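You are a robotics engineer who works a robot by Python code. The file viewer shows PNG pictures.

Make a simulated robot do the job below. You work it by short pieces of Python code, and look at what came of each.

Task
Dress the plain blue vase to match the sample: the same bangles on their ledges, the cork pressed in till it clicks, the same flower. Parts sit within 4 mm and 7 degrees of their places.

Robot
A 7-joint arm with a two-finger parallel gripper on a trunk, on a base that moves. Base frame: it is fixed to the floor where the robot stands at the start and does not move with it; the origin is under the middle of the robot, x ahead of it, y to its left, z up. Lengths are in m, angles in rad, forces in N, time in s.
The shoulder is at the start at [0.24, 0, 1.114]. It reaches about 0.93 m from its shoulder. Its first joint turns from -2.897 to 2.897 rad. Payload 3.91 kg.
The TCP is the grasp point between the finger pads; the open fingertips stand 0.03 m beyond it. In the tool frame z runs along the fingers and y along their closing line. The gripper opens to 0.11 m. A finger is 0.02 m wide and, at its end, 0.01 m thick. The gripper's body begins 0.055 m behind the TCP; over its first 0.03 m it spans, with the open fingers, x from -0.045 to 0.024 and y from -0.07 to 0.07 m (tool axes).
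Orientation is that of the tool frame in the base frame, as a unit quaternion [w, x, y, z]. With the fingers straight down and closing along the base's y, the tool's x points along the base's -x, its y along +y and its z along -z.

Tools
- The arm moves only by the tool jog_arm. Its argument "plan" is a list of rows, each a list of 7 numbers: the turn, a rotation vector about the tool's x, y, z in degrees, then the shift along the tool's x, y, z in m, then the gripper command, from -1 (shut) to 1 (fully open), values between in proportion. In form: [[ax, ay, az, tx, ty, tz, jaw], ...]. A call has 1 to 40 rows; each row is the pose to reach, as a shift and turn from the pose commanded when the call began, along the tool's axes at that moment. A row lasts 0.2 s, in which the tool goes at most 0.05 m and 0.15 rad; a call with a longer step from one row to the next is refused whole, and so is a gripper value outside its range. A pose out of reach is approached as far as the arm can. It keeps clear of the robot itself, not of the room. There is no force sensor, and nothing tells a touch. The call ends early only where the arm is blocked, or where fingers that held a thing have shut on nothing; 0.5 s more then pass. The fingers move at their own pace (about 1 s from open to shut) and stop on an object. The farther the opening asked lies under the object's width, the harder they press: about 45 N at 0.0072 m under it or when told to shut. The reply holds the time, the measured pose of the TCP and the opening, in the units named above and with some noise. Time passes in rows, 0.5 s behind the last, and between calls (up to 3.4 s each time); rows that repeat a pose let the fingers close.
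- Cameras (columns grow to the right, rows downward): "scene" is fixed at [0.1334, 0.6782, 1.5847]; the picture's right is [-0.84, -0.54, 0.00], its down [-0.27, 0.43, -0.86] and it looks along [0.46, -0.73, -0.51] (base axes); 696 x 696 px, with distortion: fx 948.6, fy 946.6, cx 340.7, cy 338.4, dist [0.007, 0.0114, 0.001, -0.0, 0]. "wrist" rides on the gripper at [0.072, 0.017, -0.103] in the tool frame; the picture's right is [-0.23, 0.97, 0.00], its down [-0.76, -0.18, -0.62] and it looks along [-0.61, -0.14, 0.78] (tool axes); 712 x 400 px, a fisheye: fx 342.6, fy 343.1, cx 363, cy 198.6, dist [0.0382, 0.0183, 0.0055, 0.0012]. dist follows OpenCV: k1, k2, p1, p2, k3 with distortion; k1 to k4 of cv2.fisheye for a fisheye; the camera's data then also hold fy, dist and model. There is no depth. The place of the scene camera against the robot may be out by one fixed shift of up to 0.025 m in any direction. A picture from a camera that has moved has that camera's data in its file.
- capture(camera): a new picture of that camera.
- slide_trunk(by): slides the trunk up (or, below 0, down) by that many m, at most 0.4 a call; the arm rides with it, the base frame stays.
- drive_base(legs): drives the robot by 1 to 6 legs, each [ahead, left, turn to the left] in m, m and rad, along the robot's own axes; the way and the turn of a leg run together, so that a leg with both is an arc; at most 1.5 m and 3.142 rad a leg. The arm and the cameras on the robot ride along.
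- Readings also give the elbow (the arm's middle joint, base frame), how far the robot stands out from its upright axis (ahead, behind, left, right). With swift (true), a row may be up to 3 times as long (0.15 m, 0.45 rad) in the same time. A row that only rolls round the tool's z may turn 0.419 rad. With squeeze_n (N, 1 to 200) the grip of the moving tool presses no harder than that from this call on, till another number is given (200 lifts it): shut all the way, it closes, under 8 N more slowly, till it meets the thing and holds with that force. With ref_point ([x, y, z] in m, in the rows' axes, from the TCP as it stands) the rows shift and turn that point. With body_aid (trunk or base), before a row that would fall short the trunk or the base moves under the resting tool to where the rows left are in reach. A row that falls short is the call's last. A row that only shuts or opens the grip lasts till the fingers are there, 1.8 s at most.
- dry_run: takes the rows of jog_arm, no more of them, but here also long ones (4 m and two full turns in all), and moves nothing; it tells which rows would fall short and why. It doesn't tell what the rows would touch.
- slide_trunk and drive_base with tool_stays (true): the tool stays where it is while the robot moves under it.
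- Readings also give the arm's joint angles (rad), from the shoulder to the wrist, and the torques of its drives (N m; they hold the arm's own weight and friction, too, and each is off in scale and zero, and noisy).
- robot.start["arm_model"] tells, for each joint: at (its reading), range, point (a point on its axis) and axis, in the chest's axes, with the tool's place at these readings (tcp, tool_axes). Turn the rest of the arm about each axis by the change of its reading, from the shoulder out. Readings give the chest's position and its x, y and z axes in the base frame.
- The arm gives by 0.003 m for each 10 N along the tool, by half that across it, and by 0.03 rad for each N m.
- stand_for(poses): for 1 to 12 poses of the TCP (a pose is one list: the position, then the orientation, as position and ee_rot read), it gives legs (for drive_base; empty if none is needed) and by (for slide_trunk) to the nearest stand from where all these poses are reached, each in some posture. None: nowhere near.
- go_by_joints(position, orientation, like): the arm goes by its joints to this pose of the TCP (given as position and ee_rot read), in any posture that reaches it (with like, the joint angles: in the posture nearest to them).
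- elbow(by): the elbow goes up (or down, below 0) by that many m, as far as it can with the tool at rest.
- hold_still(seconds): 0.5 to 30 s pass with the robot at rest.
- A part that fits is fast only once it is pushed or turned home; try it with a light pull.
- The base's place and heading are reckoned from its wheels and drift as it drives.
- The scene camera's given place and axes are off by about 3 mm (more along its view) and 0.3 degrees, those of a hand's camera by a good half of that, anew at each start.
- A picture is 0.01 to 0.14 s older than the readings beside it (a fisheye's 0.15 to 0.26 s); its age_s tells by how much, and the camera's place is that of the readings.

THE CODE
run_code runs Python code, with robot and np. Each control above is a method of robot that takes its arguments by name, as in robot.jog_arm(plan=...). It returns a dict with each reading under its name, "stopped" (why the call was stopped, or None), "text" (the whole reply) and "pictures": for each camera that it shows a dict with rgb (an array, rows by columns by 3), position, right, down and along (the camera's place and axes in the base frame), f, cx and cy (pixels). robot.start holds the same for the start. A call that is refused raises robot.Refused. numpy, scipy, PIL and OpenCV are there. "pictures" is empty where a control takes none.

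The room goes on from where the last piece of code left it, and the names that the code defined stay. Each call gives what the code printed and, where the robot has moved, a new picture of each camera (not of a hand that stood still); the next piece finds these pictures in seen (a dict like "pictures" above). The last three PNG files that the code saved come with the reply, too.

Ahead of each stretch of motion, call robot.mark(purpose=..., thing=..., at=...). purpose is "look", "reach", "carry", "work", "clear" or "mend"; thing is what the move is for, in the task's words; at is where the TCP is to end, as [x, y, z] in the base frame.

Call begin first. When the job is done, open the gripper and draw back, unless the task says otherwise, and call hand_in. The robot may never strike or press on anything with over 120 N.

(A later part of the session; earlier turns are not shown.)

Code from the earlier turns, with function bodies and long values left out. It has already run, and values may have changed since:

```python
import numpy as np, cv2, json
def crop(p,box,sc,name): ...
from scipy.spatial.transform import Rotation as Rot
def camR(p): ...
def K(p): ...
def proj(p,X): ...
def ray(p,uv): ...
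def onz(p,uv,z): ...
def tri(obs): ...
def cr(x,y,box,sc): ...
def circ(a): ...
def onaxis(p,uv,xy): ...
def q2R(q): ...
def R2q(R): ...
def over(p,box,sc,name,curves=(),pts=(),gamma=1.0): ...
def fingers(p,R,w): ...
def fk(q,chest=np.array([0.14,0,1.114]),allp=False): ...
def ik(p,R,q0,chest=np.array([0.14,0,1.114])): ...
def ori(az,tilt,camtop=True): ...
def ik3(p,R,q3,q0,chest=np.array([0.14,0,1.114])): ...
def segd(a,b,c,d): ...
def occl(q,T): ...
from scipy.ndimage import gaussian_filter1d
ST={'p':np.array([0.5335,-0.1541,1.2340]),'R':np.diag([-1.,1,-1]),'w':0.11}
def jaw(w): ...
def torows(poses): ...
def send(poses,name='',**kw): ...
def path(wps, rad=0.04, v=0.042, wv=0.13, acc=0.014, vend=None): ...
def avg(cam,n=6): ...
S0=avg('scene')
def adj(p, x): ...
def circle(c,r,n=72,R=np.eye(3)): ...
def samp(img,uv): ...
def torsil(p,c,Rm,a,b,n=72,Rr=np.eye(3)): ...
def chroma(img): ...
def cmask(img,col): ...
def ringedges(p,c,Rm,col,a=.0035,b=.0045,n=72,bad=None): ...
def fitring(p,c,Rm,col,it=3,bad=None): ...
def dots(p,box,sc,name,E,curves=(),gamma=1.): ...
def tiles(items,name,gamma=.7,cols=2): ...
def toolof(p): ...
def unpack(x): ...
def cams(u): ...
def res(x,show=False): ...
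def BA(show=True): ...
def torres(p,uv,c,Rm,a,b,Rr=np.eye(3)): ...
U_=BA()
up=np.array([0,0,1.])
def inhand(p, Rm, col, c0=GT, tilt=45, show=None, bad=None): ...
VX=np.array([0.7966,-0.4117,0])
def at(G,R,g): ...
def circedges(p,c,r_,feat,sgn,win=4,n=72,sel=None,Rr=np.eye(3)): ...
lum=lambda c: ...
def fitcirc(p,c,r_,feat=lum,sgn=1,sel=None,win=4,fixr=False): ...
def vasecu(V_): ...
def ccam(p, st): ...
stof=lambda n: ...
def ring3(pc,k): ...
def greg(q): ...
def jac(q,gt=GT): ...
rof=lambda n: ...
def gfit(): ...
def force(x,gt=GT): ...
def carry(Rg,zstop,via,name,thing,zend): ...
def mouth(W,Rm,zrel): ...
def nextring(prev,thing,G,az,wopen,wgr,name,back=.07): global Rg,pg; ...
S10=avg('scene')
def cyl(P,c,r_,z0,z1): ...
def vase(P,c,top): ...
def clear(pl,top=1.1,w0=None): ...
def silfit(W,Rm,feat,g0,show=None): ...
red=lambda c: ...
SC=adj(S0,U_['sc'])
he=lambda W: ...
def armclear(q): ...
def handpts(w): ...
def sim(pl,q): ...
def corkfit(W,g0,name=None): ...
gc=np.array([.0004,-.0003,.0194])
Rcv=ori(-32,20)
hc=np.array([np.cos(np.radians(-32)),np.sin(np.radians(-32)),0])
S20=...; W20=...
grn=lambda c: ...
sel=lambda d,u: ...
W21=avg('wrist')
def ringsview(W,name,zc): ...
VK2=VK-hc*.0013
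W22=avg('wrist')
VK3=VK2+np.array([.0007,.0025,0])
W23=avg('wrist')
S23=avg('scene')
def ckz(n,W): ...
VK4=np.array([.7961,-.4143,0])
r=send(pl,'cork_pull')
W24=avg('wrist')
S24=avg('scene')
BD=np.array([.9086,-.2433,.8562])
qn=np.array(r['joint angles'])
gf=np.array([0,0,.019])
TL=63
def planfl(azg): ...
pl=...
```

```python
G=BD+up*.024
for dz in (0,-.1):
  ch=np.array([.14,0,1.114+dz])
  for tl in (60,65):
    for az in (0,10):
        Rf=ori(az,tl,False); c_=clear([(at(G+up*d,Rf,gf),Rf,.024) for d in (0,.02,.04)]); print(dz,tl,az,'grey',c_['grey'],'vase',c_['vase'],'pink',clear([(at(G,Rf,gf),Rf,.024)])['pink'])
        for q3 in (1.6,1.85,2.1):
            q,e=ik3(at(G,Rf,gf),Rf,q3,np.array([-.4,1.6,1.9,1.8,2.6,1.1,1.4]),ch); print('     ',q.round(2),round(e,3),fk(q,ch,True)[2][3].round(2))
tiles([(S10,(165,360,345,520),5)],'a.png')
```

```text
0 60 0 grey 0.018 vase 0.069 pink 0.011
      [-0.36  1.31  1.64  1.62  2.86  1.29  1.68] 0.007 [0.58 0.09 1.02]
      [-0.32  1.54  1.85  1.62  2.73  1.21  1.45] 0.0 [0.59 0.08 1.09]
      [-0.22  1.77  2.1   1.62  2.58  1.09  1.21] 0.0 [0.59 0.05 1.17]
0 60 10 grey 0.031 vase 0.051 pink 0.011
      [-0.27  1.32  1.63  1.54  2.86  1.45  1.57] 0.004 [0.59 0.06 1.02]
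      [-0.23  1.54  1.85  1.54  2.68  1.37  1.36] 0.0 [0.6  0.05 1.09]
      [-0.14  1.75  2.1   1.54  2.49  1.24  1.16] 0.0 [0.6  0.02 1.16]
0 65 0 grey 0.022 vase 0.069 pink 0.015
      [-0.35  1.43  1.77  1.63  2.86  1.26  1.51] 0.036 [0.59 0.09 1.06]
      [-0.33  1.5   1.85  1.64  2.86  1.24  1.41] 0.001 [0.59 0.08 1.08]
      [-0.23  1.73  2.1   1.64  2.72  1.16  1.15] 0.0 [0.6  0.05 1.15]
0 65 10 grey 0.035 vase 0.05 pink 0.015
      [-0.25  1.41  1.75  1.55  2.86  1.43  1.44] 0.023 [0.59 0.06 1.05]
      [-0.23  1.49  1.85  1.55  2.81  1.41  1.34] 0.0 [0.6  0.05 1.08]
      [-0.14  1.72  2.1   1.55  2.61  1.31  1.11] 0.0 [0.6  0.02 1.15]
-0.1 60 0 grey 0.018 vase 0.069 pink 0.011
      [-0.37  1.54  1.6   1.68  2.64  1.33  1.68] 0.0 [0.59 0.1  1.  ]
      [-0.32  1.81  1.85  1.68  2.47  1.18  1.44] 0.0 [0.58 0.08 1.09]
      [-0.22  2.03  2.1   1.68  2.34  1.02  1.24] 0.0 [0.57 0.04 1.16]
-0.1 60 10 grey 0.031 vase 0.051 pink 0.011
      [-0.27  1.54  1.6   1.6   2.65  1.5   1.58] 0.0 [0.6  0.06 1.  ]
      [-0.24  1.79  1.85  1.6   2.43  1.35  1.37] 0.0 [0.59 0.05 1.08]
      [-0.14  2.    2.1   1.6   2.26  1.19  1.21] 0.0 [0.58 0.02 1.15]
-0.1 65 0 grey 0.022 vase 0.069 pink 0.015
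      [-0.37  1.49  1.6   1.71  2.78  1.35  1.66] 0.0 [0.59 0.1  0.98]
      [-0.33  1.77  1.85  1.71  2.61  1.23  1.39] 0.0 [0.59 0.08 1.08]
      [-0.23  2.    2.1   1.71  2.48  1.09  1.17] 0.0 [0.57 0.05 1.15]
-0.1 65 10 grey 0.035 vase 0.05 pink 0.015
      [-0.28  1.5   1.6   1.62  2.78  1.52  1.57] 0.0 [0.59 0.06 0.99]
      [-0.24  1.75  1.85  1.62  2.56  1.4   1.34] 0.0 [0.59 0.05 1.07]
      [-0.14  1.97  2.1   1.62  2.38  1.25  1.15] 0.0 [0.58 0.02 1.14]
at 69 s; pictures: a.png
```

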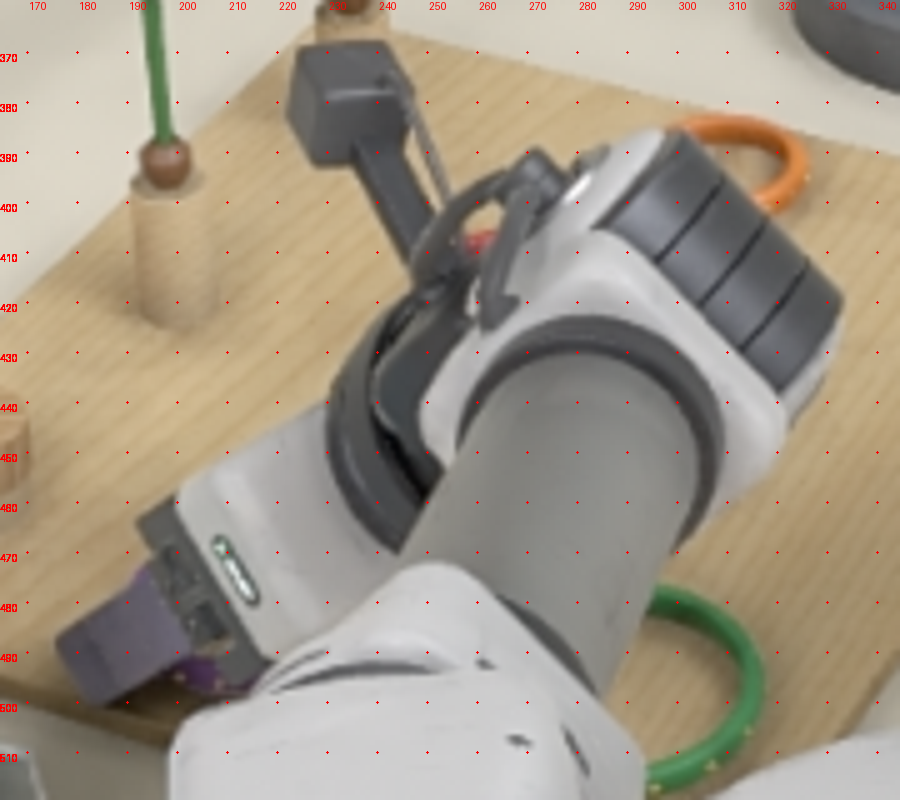

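```python
TL=63; azg=3; Rf=ori(azg,TL,False); hf=np.array([np.cos(np.radians(azg)),np.sin(np.radians(azg)),0]); G=BD+up*.024
def Rm(f,az,tl): return ori(az,tl)@Rot.from_rotvec([0,0,np.pi*f]).as_matrix()
sv=dict(ST); p_=at(VK4+up*1.1142,Rcv,gc)
def run(pl,q,ch):
    mx=np.zeros(7); em=0
    for p,R,w in pl: q,e=ik(p,R,q,ch); mx=np.maximum(mx,q); em=max(em,e)
    ST.update(p=pl[-1][0],R=pl[-1][1],w=pl[-1][2]); return q,mx,em
for dz in (0,-.1):
    ST.update(sv); ch=np.array([.14,0,1.114])
    pl=path([(p_+up*.02-hc*.035,Rm(0,-31,23),.05,.02),(np.array([.745,-.29,1.09]),Rm(.45,-18,40),.04)],rad=.02,acc=.012,wv=.14); q,mx,em=run(pl,qn,ch); print(dz,len(pl),clear(pl[2:],top=1.115))
    ch=ch+up*dz; ST['p']=ST['p']+up*dz
    pl=path([(at(G-hf*.08+up*.025,Rf,gf),Rm(1,azg,TL-1),.03),(at(G,Rf,gf),Rf,.024,.016)],rad=.03,acc=.012,wv=.14); q,mx,em=run(pl,q,ch); print(len(pl),clear(pl,top=1.115),q.round(2),mx.round(2),round(em,4))
    for azv in (-10,0,8):
        ST.update(p=at(G,Rf,gf),R=Rf); R_=ori(azv,TL,False)
        pl=path([(at(G+up*.06,Rf,gf),Rf,0),(at([.83,-.30,1.20],R_,gf),R_,0),(at(VK4+up*1.2,R_,gf),R_,0),(at(VK4+up*1.18,R_,gf),R_,0)],rad=.03); q2,mx,em=run(pl,q,ch)
        p,R,P,_=fk(q2,ch,True); print('  ',azv,q2.round(2),P[3].round(2),[round(segd(S0['position'],VK4+up*1.118,a,b),3) for a,b in ((P[1],P[3]),(P[3],P[4]),(P[4],P[5]))],clear(pl[:-4],top=1.115)['vase'])
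ST.update(sv)
```

```text
0 15 {'vase': 0.018, 'sample': 0.323, 'pink': 0.167, 'grey': 0.201, 'board': 0.24}
20 {'vase': 0.057, 'sample': 0.26, 'pink': 0.013, 'grey': 0.024, 'board': 0.037} [-0.1   1.88  2.28  1.61  2.54  1.09  1.  ] [0.   2.01 2.28 1.91 2.54 1.27 1.  ] 0.0
   -10 [-0.04  2.13  1.67  1.61  2.12  1.31  1.58] [ 0.55 -0.02  1.3 ] [np.float64(0.016), np.float64(0.016), np.float64(0.07)] 0.061
   0 [0.07 2.11 1.71 1.51 2.12 1.48 1.51] [ 0.55 -0.06  1.3 ] [np.float64(0.032), np.float64(0.032), np.float64(0.086)] 0.059
   8 [0.16 2.1  1.75 1.41 2.11 1.6  1.47] [ 0.54 -0.08  1.29] [np.float64(0.049), np.float64(0.049), np.float64(0.1)] 0.052
-0.1 15 {'vase': 0.018, 'sample': 0.323, 'pink': 0.167, 'grey': 0.201, 'board': 0.24}
20 {'vase': 0.054, 'sample': 0.26, 'pink': 0.013, 'grey': 0.024, 'board': 0.037} [-0.19  2.02  2.12  1.67  2.39  1.1   1.18] [0.   2.13 2.12 1.92 2.39 1.29 1.18] 0.0
   -10 [-0.02  2.14  1.48  1.44  2.07  1.41  1.82] [ 0.54 -0.03  1.21] [np.float64(0.072), np.float64(0.039), np.float64(0.042)] 0.061
   0 [0.1  2.14 1.53 1.34 2.12 1.57 1.74] [ 0.54 -0.07  1.21] [np.float64(0.075), np.float64(0.057), np.float64(0.063)] 0.059
   8 [0.2  2.13 1.58 1.23 2.15 1.68 1.7 ] [ 0.53 -0.1   1.2 ] [np.float64(0.084), np.float64(0.073), np.float64(0.081)] 0.052
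at 69 s; pictures: none, as the robot has not moved
```

```python
ch=np.array([.14,0,1.114])
def reachfl(f,tl,mid):
    return path([(p_+up*.022-hc*.025,Rm(0,-31,21),.05,.02),(np.array(mid),Rm(f,-10,tl),.04),(at(G-hf*.085+up*.025,Rf,gf),Rm(1,azg,TL-3),.03),(at(G-hf*.04+up*.004,Rf,gf),Rf,.026,.02)],rad=[.016,.07,.025],acc=.012,wv=.14)
for f,tl,mid in ((.9,25,[.745,-.27,1.03]),(1,30,[.76,-.265,1.0]),(.8,20,[.745,-.28,1.05])):
    ST.update(sv); pl=reachfl(f,tl,mid); t=robot.dry_run(plan=torows(pl))['text']; q,mx,em=run(pl,qn,ch); print(len(pl),t,clear(pl[2:],top=1.115),q.round(2),mx.round(2),round(em,4))
    R_=Rf; ST.update(p=at(G,Rf,gf),R=Rf)
    pl=path([(at(G+up*.06,Rf,gf),Rf,0),(at([.83,-.30,1.20],R_,gf),R_,0),(at(VK4+up*1.2,R_,gf),R_,0),(at(VK4+up*1.18,R_,gf),R_,0)],rad=.03); q2,mx,em=run(pl,q,ch)
    p,R,P,_=fk(q2,ch,True); print('  ',q2.round(2),P[3].round(2),[[round(segd(S0['position'],VK4+up*z,a,b),3) for a,b in ((P[1],P[3]),(P[3],P[4]),(P[4],P[5]))] for z in (1.118,1.24)])
ST.update(sv)
```

```text
30 every row is in reach {'vase': 0.014, 'sample': 0.26, 'pink': 0.027, 'grey': 0.055, 'board': 0.041} [-0.25  1.71  2.03  1.75  2.68  1.31  1.17] [0.06 1.93 2.03 1.92 2.68 1.55 1.54] 0.0
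   [0.1  2.09 1.71 1.48 2.14 1.54 1.5 ] [ 0.55 -0.07  1.29] [[np.float64(0.035), np.float64(0.035), np.float64(0.088)], [np.float64(0.07), np.float64(0.062), np.float64(0.064)]]
32 every row is in reach {'vase': 0.013, 'sample': 0.26, 'pink': 0.027, 'grey': 0.055, 'board': 0.041} [-0.26  1.69  2.01  1.75  2.69  1.32  1.19] [0.06 1.93 2.01 1.92 2.69 1.56 1.73] 0.0
   [0.1  2.07 1.68 1.48 2.16 1.56 1.52] [ 0.55 -0.07  1.28] [[np.float64(0.03), np.float64(0.03), np.float64(0.083)], [np.float64(0.074), np.float64(0.062), np.float64(0.063)]]
29 every row is in reach {'vase': 0.015, 'sample': 0.26, 'pink': 0.027, 'grey': 0.055, 'board': 0.041} [-0.24  1.74  2.06  1.75  2.66  1.29  1.14] [0.06 1.93 2.06 1.9  2.66 1.55 1.3 ] 0.0
   [0.1  2.11 1.72 1.48 2.12 1.53 1.5 ] [ 0.55 -0.07  1.29] [[np.float64(0.038), np.float64(0.038), np.float64(0.091)], [np.float64(0.068), np.float64(0.062), np.float64(0.064)]]
at 69 s; pictures: scene, wrist
```

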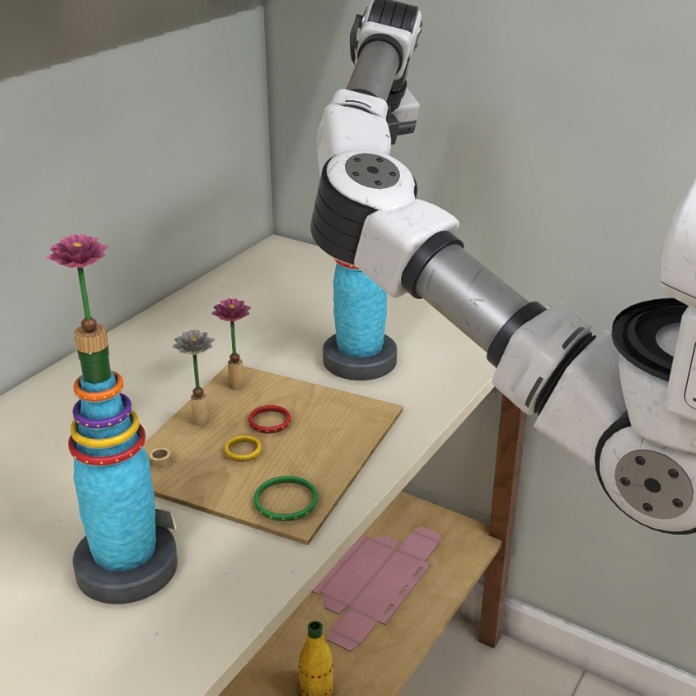

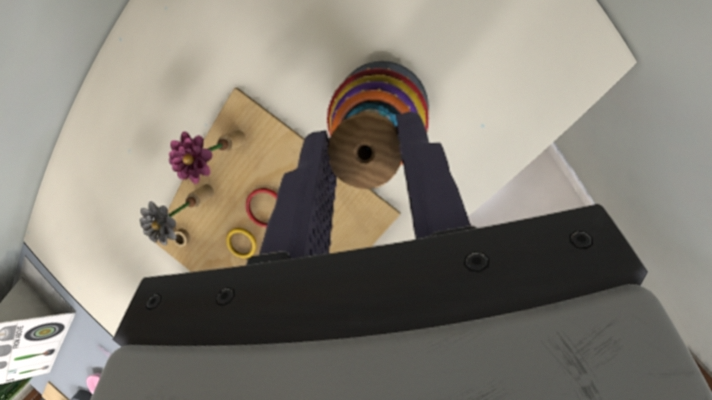

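```python
robot.mark(purpose='clear',thing='cork',at=[float(x) for x in p_])
r=send([(p_,Rcv,0.),(p_,Rcv,.05)],'open_cork'); W25=avg('wrist')
pl=path([(p_+up*.03-hc*.035,Rm(0,-31,21),.05,.022),(np.array([.745,-.27,1.03]),Rm(.9,-10,25),.04),(at(G-hf*.085+up*.025,Rf,gf),Rm(1,azg,TL-3),.03),(at(G-hf*.04+up*.004,Rf,gf),Rf,.024,.02)],rad=[.018,.07,.025],acc=.012,wv=.14)
t=robot.dry_run(plan=torows(pl))['text']; print(t,clear(pl[2:],top=1.115))
if 'every row' in t and r['grip_width']>.046:
    robot.mark(purpose='reach',thing='pink flower',at=[float(x) for x in at(G,Rf,gf)])
    r=send(pl,'pre_fl'); print(force(r,gf)[0]); W26=avg('wrist'); S26=avg('scene')
    over(he(W26),(250,0,500,300),4,'a.png',[circle(BD-up*.007,.0105),circle(BD*[1,1,0]+up*.807,.0105),np.array([BD-up*.03,BD+up*.08])],[BD],gamma=.8)
    tiles([(S26,(325,155,400,285),7),(S26,(60,310,135,440),7)],'b.png',gamma=1)
```

```text
open_cork rows 2 stopped None pos [0.7898, -0.412, 1.1327] err [-0.0002 -0.0012  0.0004] rot [-0.0001 -0.0024 -0.0051] w 0.0498
  q [0.07, 1.892, 1.464, 1.1, 1.538, 1.524, -0.632] tau [0.07, 18.89, -7.89, -1.76, 0.15, -0.25, 0.04] elbow [0.5794, -0.0577, 1.233] chest [0.1406, -0.0, 1.1149] t 70.3 []
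every row is in reach {'vase': 0.024, 'sample': 0.26, 'pink': 0.027, 'grey': 0.056, 'board': 0.041}
pre_fl rows 30 stopped None pos [0.8521, -0.2472, 0.8931] err [ 0.0004 -0.0009  0.0003] rot [-0.0035 -0.0044 -0.0006] w 0.0229
  q [-0.246, 1.716, 2.04, 1.749, 2.676, 1.302, 1.154] tau [-0.39, 17.67, -8.39, -1.27, 0.92, 0.41, -0.03] elbow [0.5952, 0.0593, 1.1518] chest [0.1405, 0.0001, 1.1143] t 77.0 []
[ 1.2235 -0.7462 -0.3732]
at 77 s; pictures: scene, wrist, a.png, b.png
```

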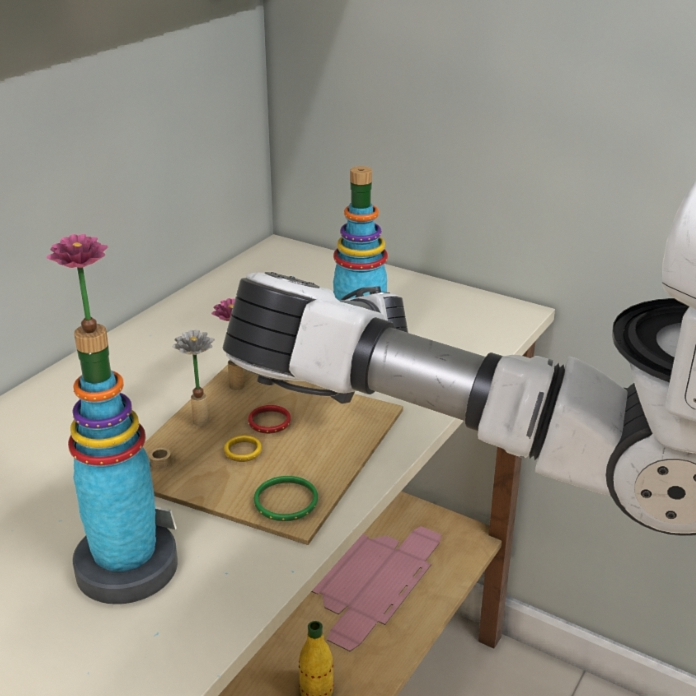

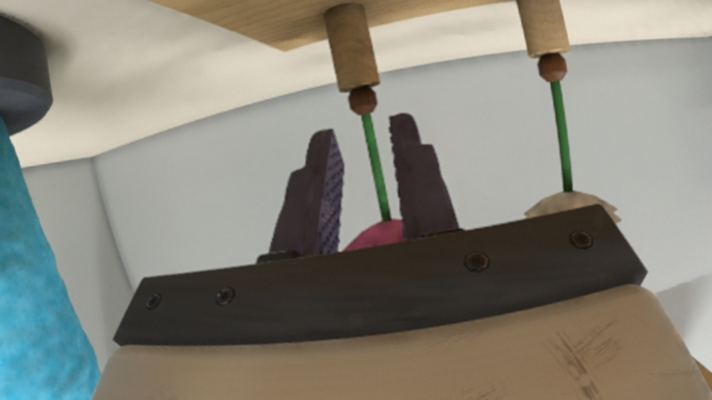

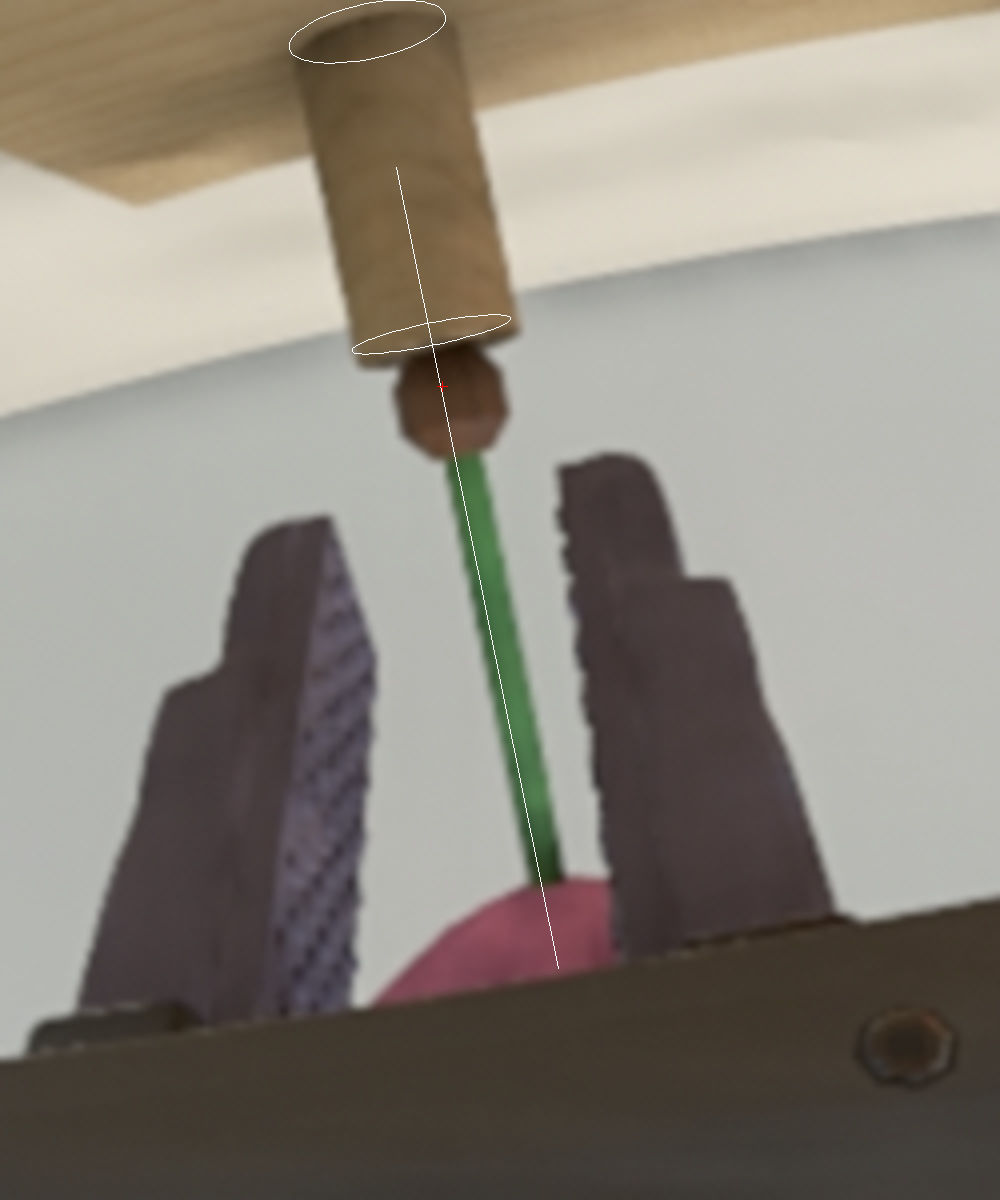

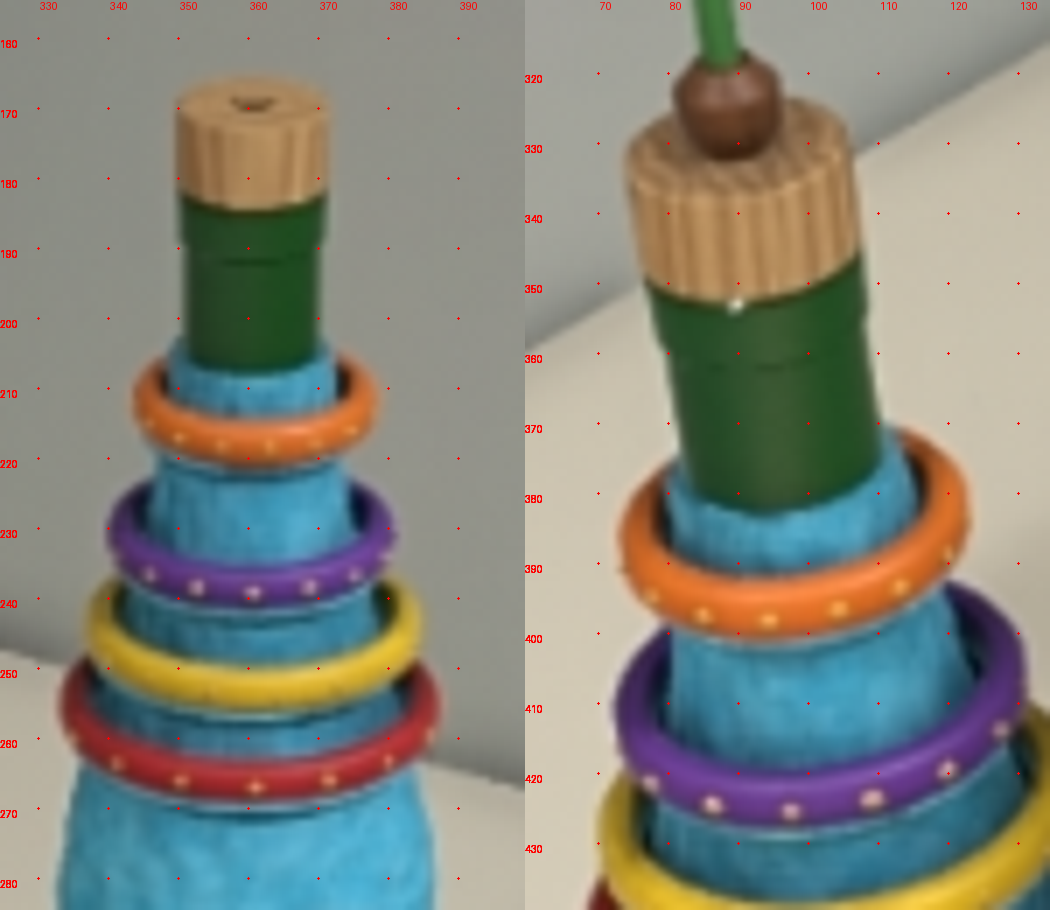

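```python
def cyledges(pc,c,r_,zs,feat=lum,win=5,sgn=None):
    # azimuths of both outlines of an upright cylinder, at the heights zs
    d=np.array(c[:2])-pc['position'][:2]; Dd=np.linalg.norm(d); n=np.r_[-d[1],d[0],0]/Dd; out=[]
    for z in zs:
        row=[z]
        for sg in (1,-1):
            X=np.r_[c[:2],z]+sg*n*r_; u=proj(pc,X)[0]; nn=proj(pc,X+sg*n*.001)[0]-u; nn/=np.linalg.norm(nn)
            t=np.arange(-win,win+.01,.05); uv=u+t[:,None]*nn; gr=gaussian_filter1d(feat(samp(pc['rgb'],uv)),14,order=1,mode='nearest'); gr=np.abs(gr) if sgn is None else sgn*gr
            v=ray(pc,uv[gr.argmax()])[0]; row.append(np.arctan2(v[1],v[0]))
        out.append(row)
    o=np.array(out); return np.c_[o[:,0],(o[:,1]+o[:,2])/2,(o[:,1]-o[:,2])/2],Dd
pc=he(W26); pt,Rt=toolof(W26)
o,Dd=cyledges(pc,BD,.0024,np.arange(.870,.915,.005),red,sgn=1); X=pc['position'][:2]+Dd*np.c_[np.cos(o[:,1]),np.sin(o[:,1])]; print(np.c_[o[:,0],X,o[:,2]*Dd])
oh26,Dd=cyledges(pc,BD,.0106,np.arange(.831,.848,.001),sgn=1); print('holder R',np.median(np.sin(oh26[:,2]))*Dd,Dd)
Gf=ST['p']+np.r_[X.mean(0)-pt[:2],0]; Gf[2]=.8812; print(Gf)
gf=np.array([0,-.0003,.019]); pg=at(Gf,Rf,gf)
r=send(path([(pg,Rf,.02,.012)],acc=.006),'at_fl'); W27=avg('wrist'); S27=avg('scene')
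pc=he(W27); pt,Rt=toolof(W27)
o,Dd=cyledges(pc,BD,.0024,np.arange(.870,.915,.005),red,sgn=1); X=pc['position'][:2]+Dd*np.c_[np.cos(o[:,1]),np.sin(o[:,1])]; print((np.c_[X,o[:,0]]-pt)@Rt)
oh27,Dd=cyledges(pc,BD,.0106,np.arange(.831,.848,.001),sgn=1); print('holder R',np.median(np.sin(oh27[:,2]))*Dd,Dd,pt-ST['p'])
```

```text
[[ 0.87    0.9086 -0.2425  0.0025]
 [ 0.875   0.9086 -0.2425  0.0025]
 [ 0.88    0.9086 -0.2425  0.0027]
 [ 0.885   0.9086 -0.2425  0.0025]
 [ 0.89    0.9086 -0.2425  0.0025]
 [ 0.895   0.9086 -0.2425  0.0025]
 [ 0.9     0.9086 -0.2425  0.0026]
 [ 0.905   0.9086 -0.2424  0.0026]
 [ 0.91    0.9086 -0.2424  0.0025]
 [ 0.915   0.9086 -0.2425  0.0025]]
holder R 0.010866383578780016 0.18033733373600636
[ 0.9091 -0.2438  0.8812]
at_fl rows 6 stopped None pos [0.8929, -0.2436, 0.8906] err [0.0008 0.0008 0.0008] rot [-0.0012 -0.0016  0.0032] w 0.0199
  q [-0.223, 1.698, 2.047, 1.607, 2.665, 1.201, 1.204] tau [-0.83, 17.89, -8.54, -1.93, 0.85, 0.38, -0.04] elbow [0.5954, 0.048, 1.1428] chest [0.1405, 0.0001, 1.1143] t 78.6 []
[[ 0.0096  0.0002  0.0229]
 [ 0.0051  0.0001  0.0206]
 [ 0.0007  0.0001  0.0183]
 [-0.0038  0.0002  0.0161]
 [-0.0083  0.0001  0.0138]
 [-0.0127  0.0002  0.0115]
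 [-0.0172  0.      0.0093]
 [-0.0216  0.0001  0.007 ]
 [-0.0261 -0.      0.0047]
 [-0.0305  0.0001  0.0025]]
holder R 0.010754072406200901 0.13918259013352888 [ 0.0005  0.0013 -0.0009]
at 79 s; pictures: scene, wrist
```

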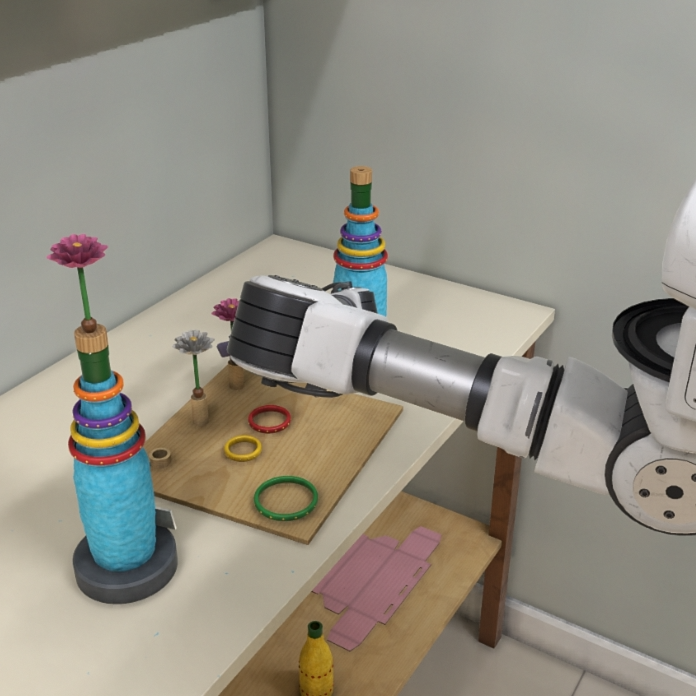

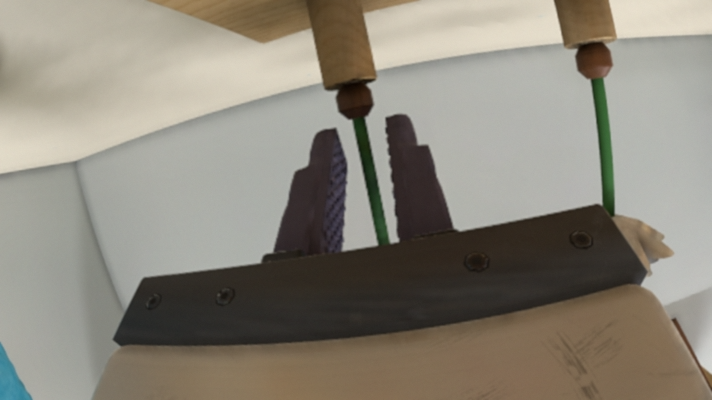

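```python
r=send([(pg,Rf,0.)],'grasp_fl',squeeze_n=15); W28=avg('wrist'); S28=avg('scene'); print(force(r,gf)[0])
if .002<r['grip_width']<.006:
    robot.mark(purpose='carry',thing='pink flower',at=[float(x) for x in at(VK4+up*1.146,Rf,gf)])
    r=send(path([(pg+up*.052,Rf,0.,.014)],acc=.006),'lift_fl'); W29=avg('wrist'); S29=avg('scene'); print(force(r,gf)[0])
    tiles([(W27,(290,0,430,260),3),(W28,(290,0,430,260),3),(W29,(290,0,430,260),3)],'a.png',cols=3)
    tiles([(S27,(190,250,270,400),5),(S28,(190,250,270,400),5),(S29,(190,250,270,400),5)],'b.png',cols=3,gamma=1)
```

```text
grasp_fl rows 1 stopped None pos [0.8929, -0.2435, 0.8906] err [0.0008 0.0009 0.0008] rot [-0.0012 -0.0016  0.0032] w 0.004
  q [-0.223, 1.698, 2.047, 1.607, 2.665, 1.201, 1.204] tau [-0.37, 18.46, -8.99, -1.89, 0.89, 0.41, 0.04] elbow [0.5954, 0.048, 1.1428] chest [0.1405, 0.0001, 1.1143] t 80.8 []
[ 0.3414 -0.0814 -0.2089]
lift_fl rows 7 stopped None pos [0.8928, -0.2441, 0.9407] err [ 0.0007  0.0003 -0.0011] rot [-0.0018 -0.0016  0.0004] w 0.004
  q [-0.251, 1.784, 1.99, 1.649, 2.576, 1.208, 1.262] tau [-0.05, 17.8, -9.14, -2.03, 0.84, 0.36, 0.03] elbow [0.5916, 0.0567, 1.1752] chest [0.1405, 0.0001, 1.1143] t 82.5 []
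[0.8873 0.1819 0.1427]
at 83 s; pictures: scene, wrist, a.png, b.png
```

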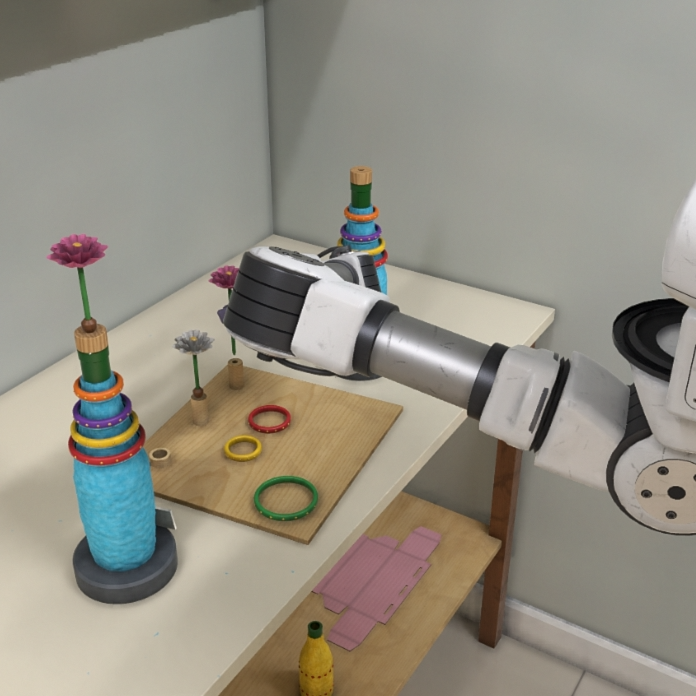

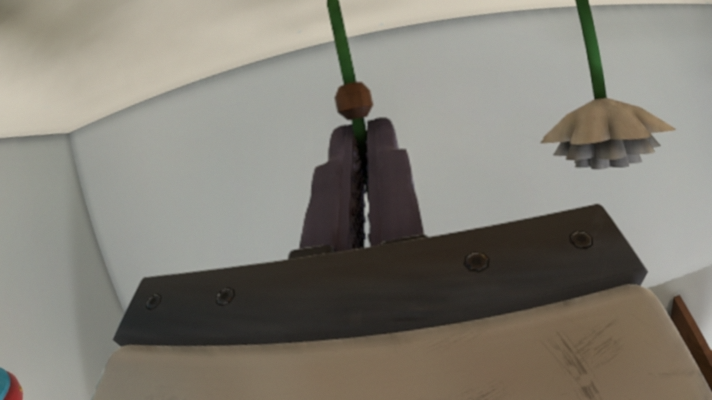

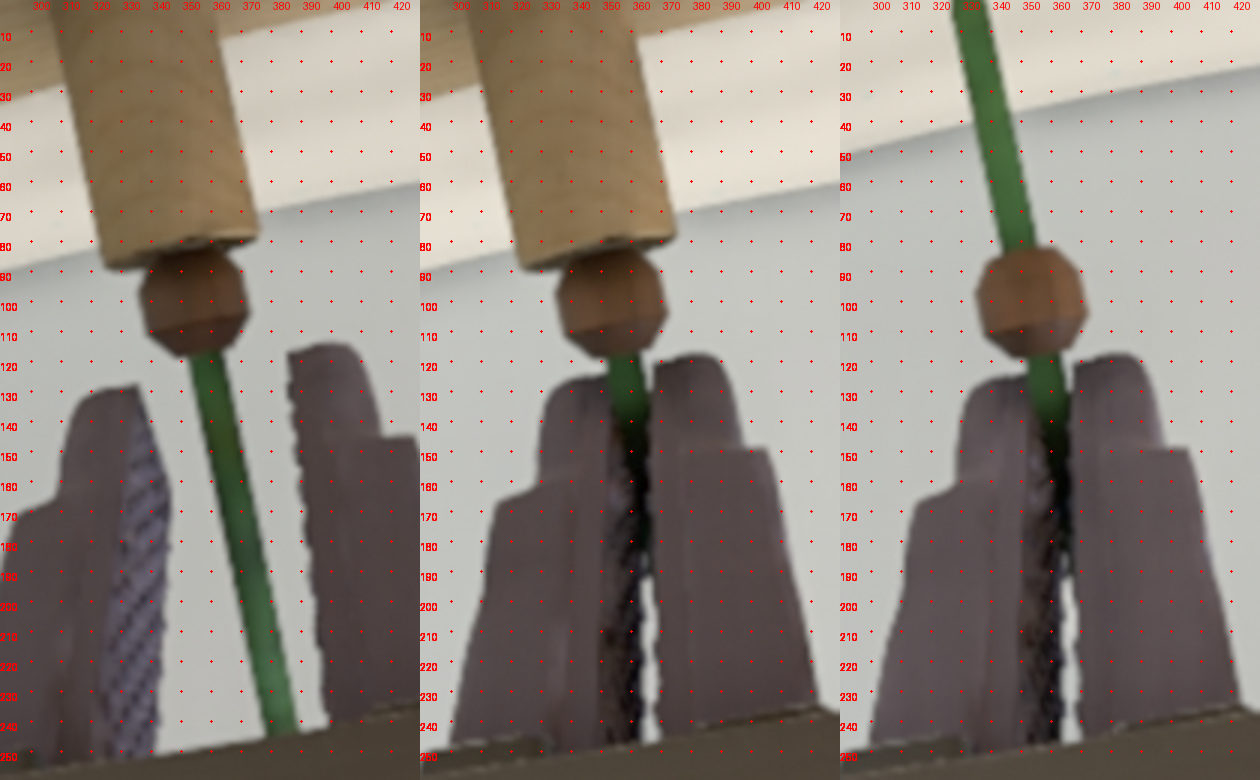

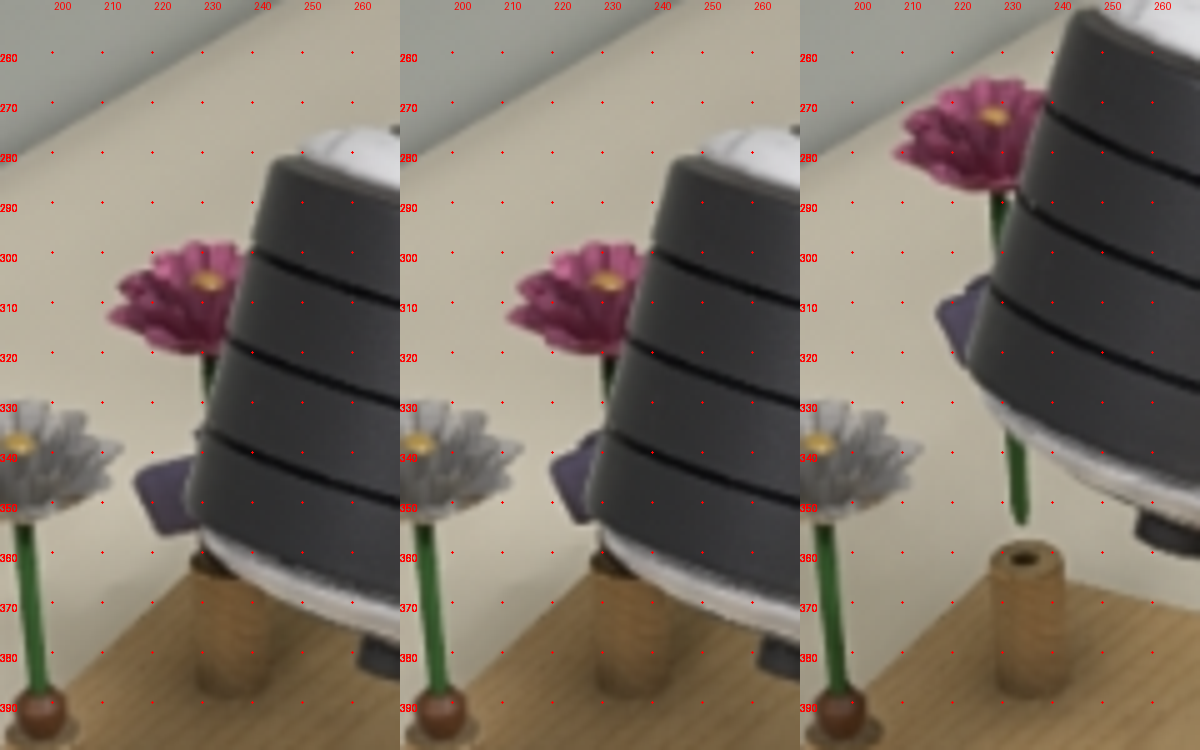

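```python
tipS=onaxis(SC,(233.9,354.8),BD[:2]); holeS=onaxis(SC,(234.5,361.2),BD[:2]); headS=onaxis(SC,(228.5,272.7),BD[:2]); print(tipS,holeS,headS)
pc=he(W29); pt,Rt=toolof(W29); print(pt-ST['p'])
o,Dd=cyledges(pc,pt+Rt@np.array([0,-.0003,.018]),.0024,np.arange(.867,.897,.003),red,sgn=1); X=pc['position'][:2]+Dd*np.c_[np.cos(o[:,1]),np.sin(o[:,1])]; print(np.c_[(np.c_[X,o[:,0]]-pt)@Rt,o[:,2]*Dd*1000])
sv=dict(ST); qn=np.array(r['joint angles']); gs=np.array([0,-.0003,.018]); upf=Rf.T@up
gt=gs-upf*((.9412+(Rf@gs)[2])-tipS[2]); print('tip in tool',gt)
def carryfl(azv):
    R_=ori(azv,TL,False); h_=np.array([np.cos(np.radians(azv)),np.sin(np.radians(azv)),0]); R1=ori(azg+(azv-azg)*.7,TL,False)
    return path([(at([.80,-.315,1.135],R1,gt),R1,0.),(at(VK4-h_*.055+up*1.135,R_,gt),R_,0.,.03),(at(VK4-h_*.04+up*1.123,R_,gt),R_,0.,.012)],rad=[.06,.01],acc=.01),R_,h_
for azv in (12,18,24,30):
    ST.update(sv); pl,R_,h_=carryfl(azv); t=robot.dry_run(plan=torows(pl))['text']; q2,mx,em=run(pl,qn,ch); c_=clear(pl,top=1.115); c2=min(vase((p+R@gt)[None],VK4,1.115) for p,R,w in pl)
    q2,mx,em=run(path([(at(VK4+up*1.118,R_,gt),R_,0.)]),q2,ch)
    p,R,P,_=fk(q2,ch,True); print(azv,t,c_,round(c2,3),q2.round(2),P[3].round(2),[round(float(segd(S0['position'],VK4+up*1.118,a,b)),3) for a,b in ((P[1],P[3]),(P[3],P[4]),(P[4],P[5]))])
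ST.update(sv)
p,R,P,_=fk(qn,ch,True); print('now',[[round(float(segd(S0['position'],T,a,b)),3) for a,b in ((P[1],P[3]),(P[3],P[4]),(P[4],P[5]))] for T in (tipS,headS)])
```

```text
[ 0.9091 -0.2429  0.8612] [ 0.909  -0.243   0.8501] [ 0.9088 -0.2431  0.9957]
[0.0004 0.0022 0.0002]
[[ 0.0596  0.0001  0.0482  2.3895]
 [ 0.0569 -0.0003  0.0469  2.5016]
 [ 0.0543 -0.0002  0.0455  2.4709]
 [ 0.0516 -0.0002  0.0441  2.491 ]
 [ 0.0489 -0.0002  0.0428  2.511 ]
 [ 0.0462 -0.0002  0.0414  2.5007]
 [ 0.0436 -0.0002  0.0401  2.5409]
 [ 0.0409 -0.0003  0.0387  2.5407]
 [ 0.0382 -0.0003  0.0374  2.45  ]
 [ 0.0355 -0.0002  0.036   2.46  ]
 [ 0.0329 -0.0002  0.0347  2.47  ]]
tip in tool [ 0.064  -0.0003  0.0506]
12 every row is in reach {'vase': 0.047, 'sample': 0.268, 'pink': -0.013, 'grey': 0.047, 'board': 0.095} 0.025 [0.21 2.09 1.75 1.34 2.12 1.67 1.48] [ 0.54 -0.1   1.29] [0.058, 0.058, 0.108]
18 every row is in reach {'vase': 0.043, 'sample': 0.268, 'pink': -0.013, 'grey': 0.048, 'board': 0.095} 0.025 [0.28 2.07 1.78 1.24 2.12 1.74 1.46] [ 0.54 -0.12  1.28] [0.072, 0.072, 0.118]
24 every row is in reach {'vase': 0.037, 'sample': 0.268, 'pink': -0.013, 'grey': 0.047, 'board': 0.095} 0.025 [0.35 2.05 1.81 1.13 2.12 1.82 1.45] [ 0.53 -0.14  1.27] [0.087, 0.087, 0.127]
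30 every row is in reach {'vase': 0.033, 'sample': 0.268, 'pink': -0.013, 'grey': 0.047, 'board': 0.095} 0.025 [0.43 2.02 1.84 1.   2.14 1.88 1.45] [ 0.52 -0.17  1.26] [0.105, 0.105, 0.137]
now [[0.068, 0.068, 0.095], [0.057, 0.057, 0.066]]
at 83 s; pictures: scene, wrist
```

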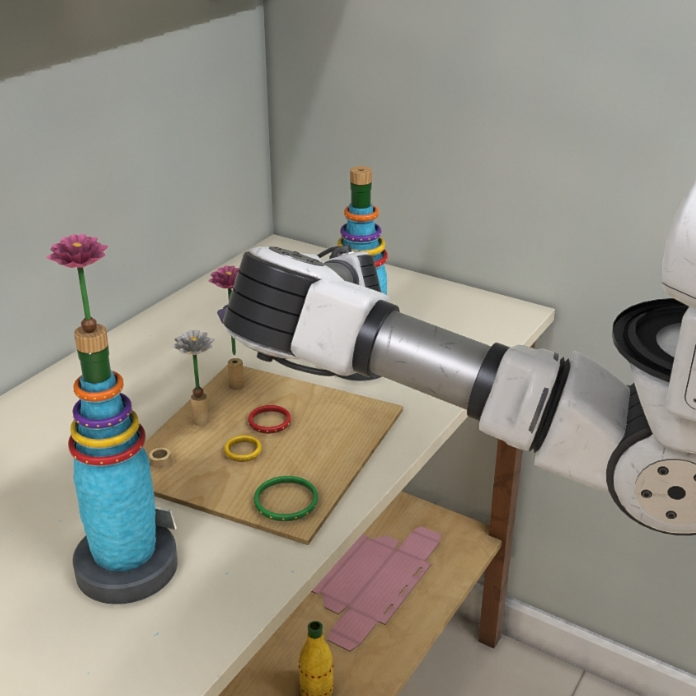

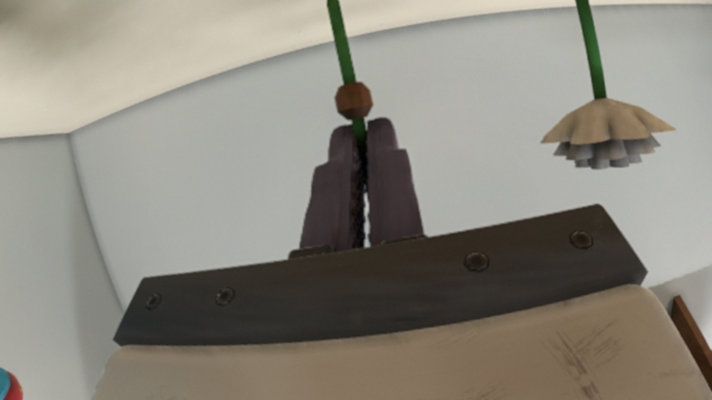

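```python
pl,Rw,hw=carryfl(26)
t=robot.dry_run(plan=torows(pl))['text']; print(t)
if 'every row' in t:
    r=send(pl,'fl_over'); W30=avg('wrist'); S30=avg('scene'); print(force(r,gt)[0])
    pt,Rt=toolof(W30); T_=pt+Rt@gt; C0=T_+hw*.04-up*.009
    over(he(W30),(280,0,420,130),7,'a.png',[circle(C0,.0156),circle(C0,.004)],gamma=.8)
    over(adj(S30,U_['sc']),(320,50,440,200),7,'b.png',[circle(VX+up*1.1153,.0156)],[VX+up*1.124-hw*.04])
```

```text
every row is in reach
fl_over rows 18 stopped None pos [0.7456, -0.4388, 1.2028] err [-0.     -0.0002 -0.0002] rot [-0.0008  0.0031 -0.0021] w 0.004
  q [0.407, 2.005, 1.724, 1.124, 2.199, 1.946, 1.44] tau [-1.24, 19.33, -6.9, -3.41, 0.95, 0.09, 0.02] elbow [0.5251, -0.1614, 1.2586] chest [0.1398, 0.0005, 1.1129] t 86.5 []
[-0.9076 -0.6189  0.7443]
at 87 s; pictures: scene, wrist, a.png, b.png
```

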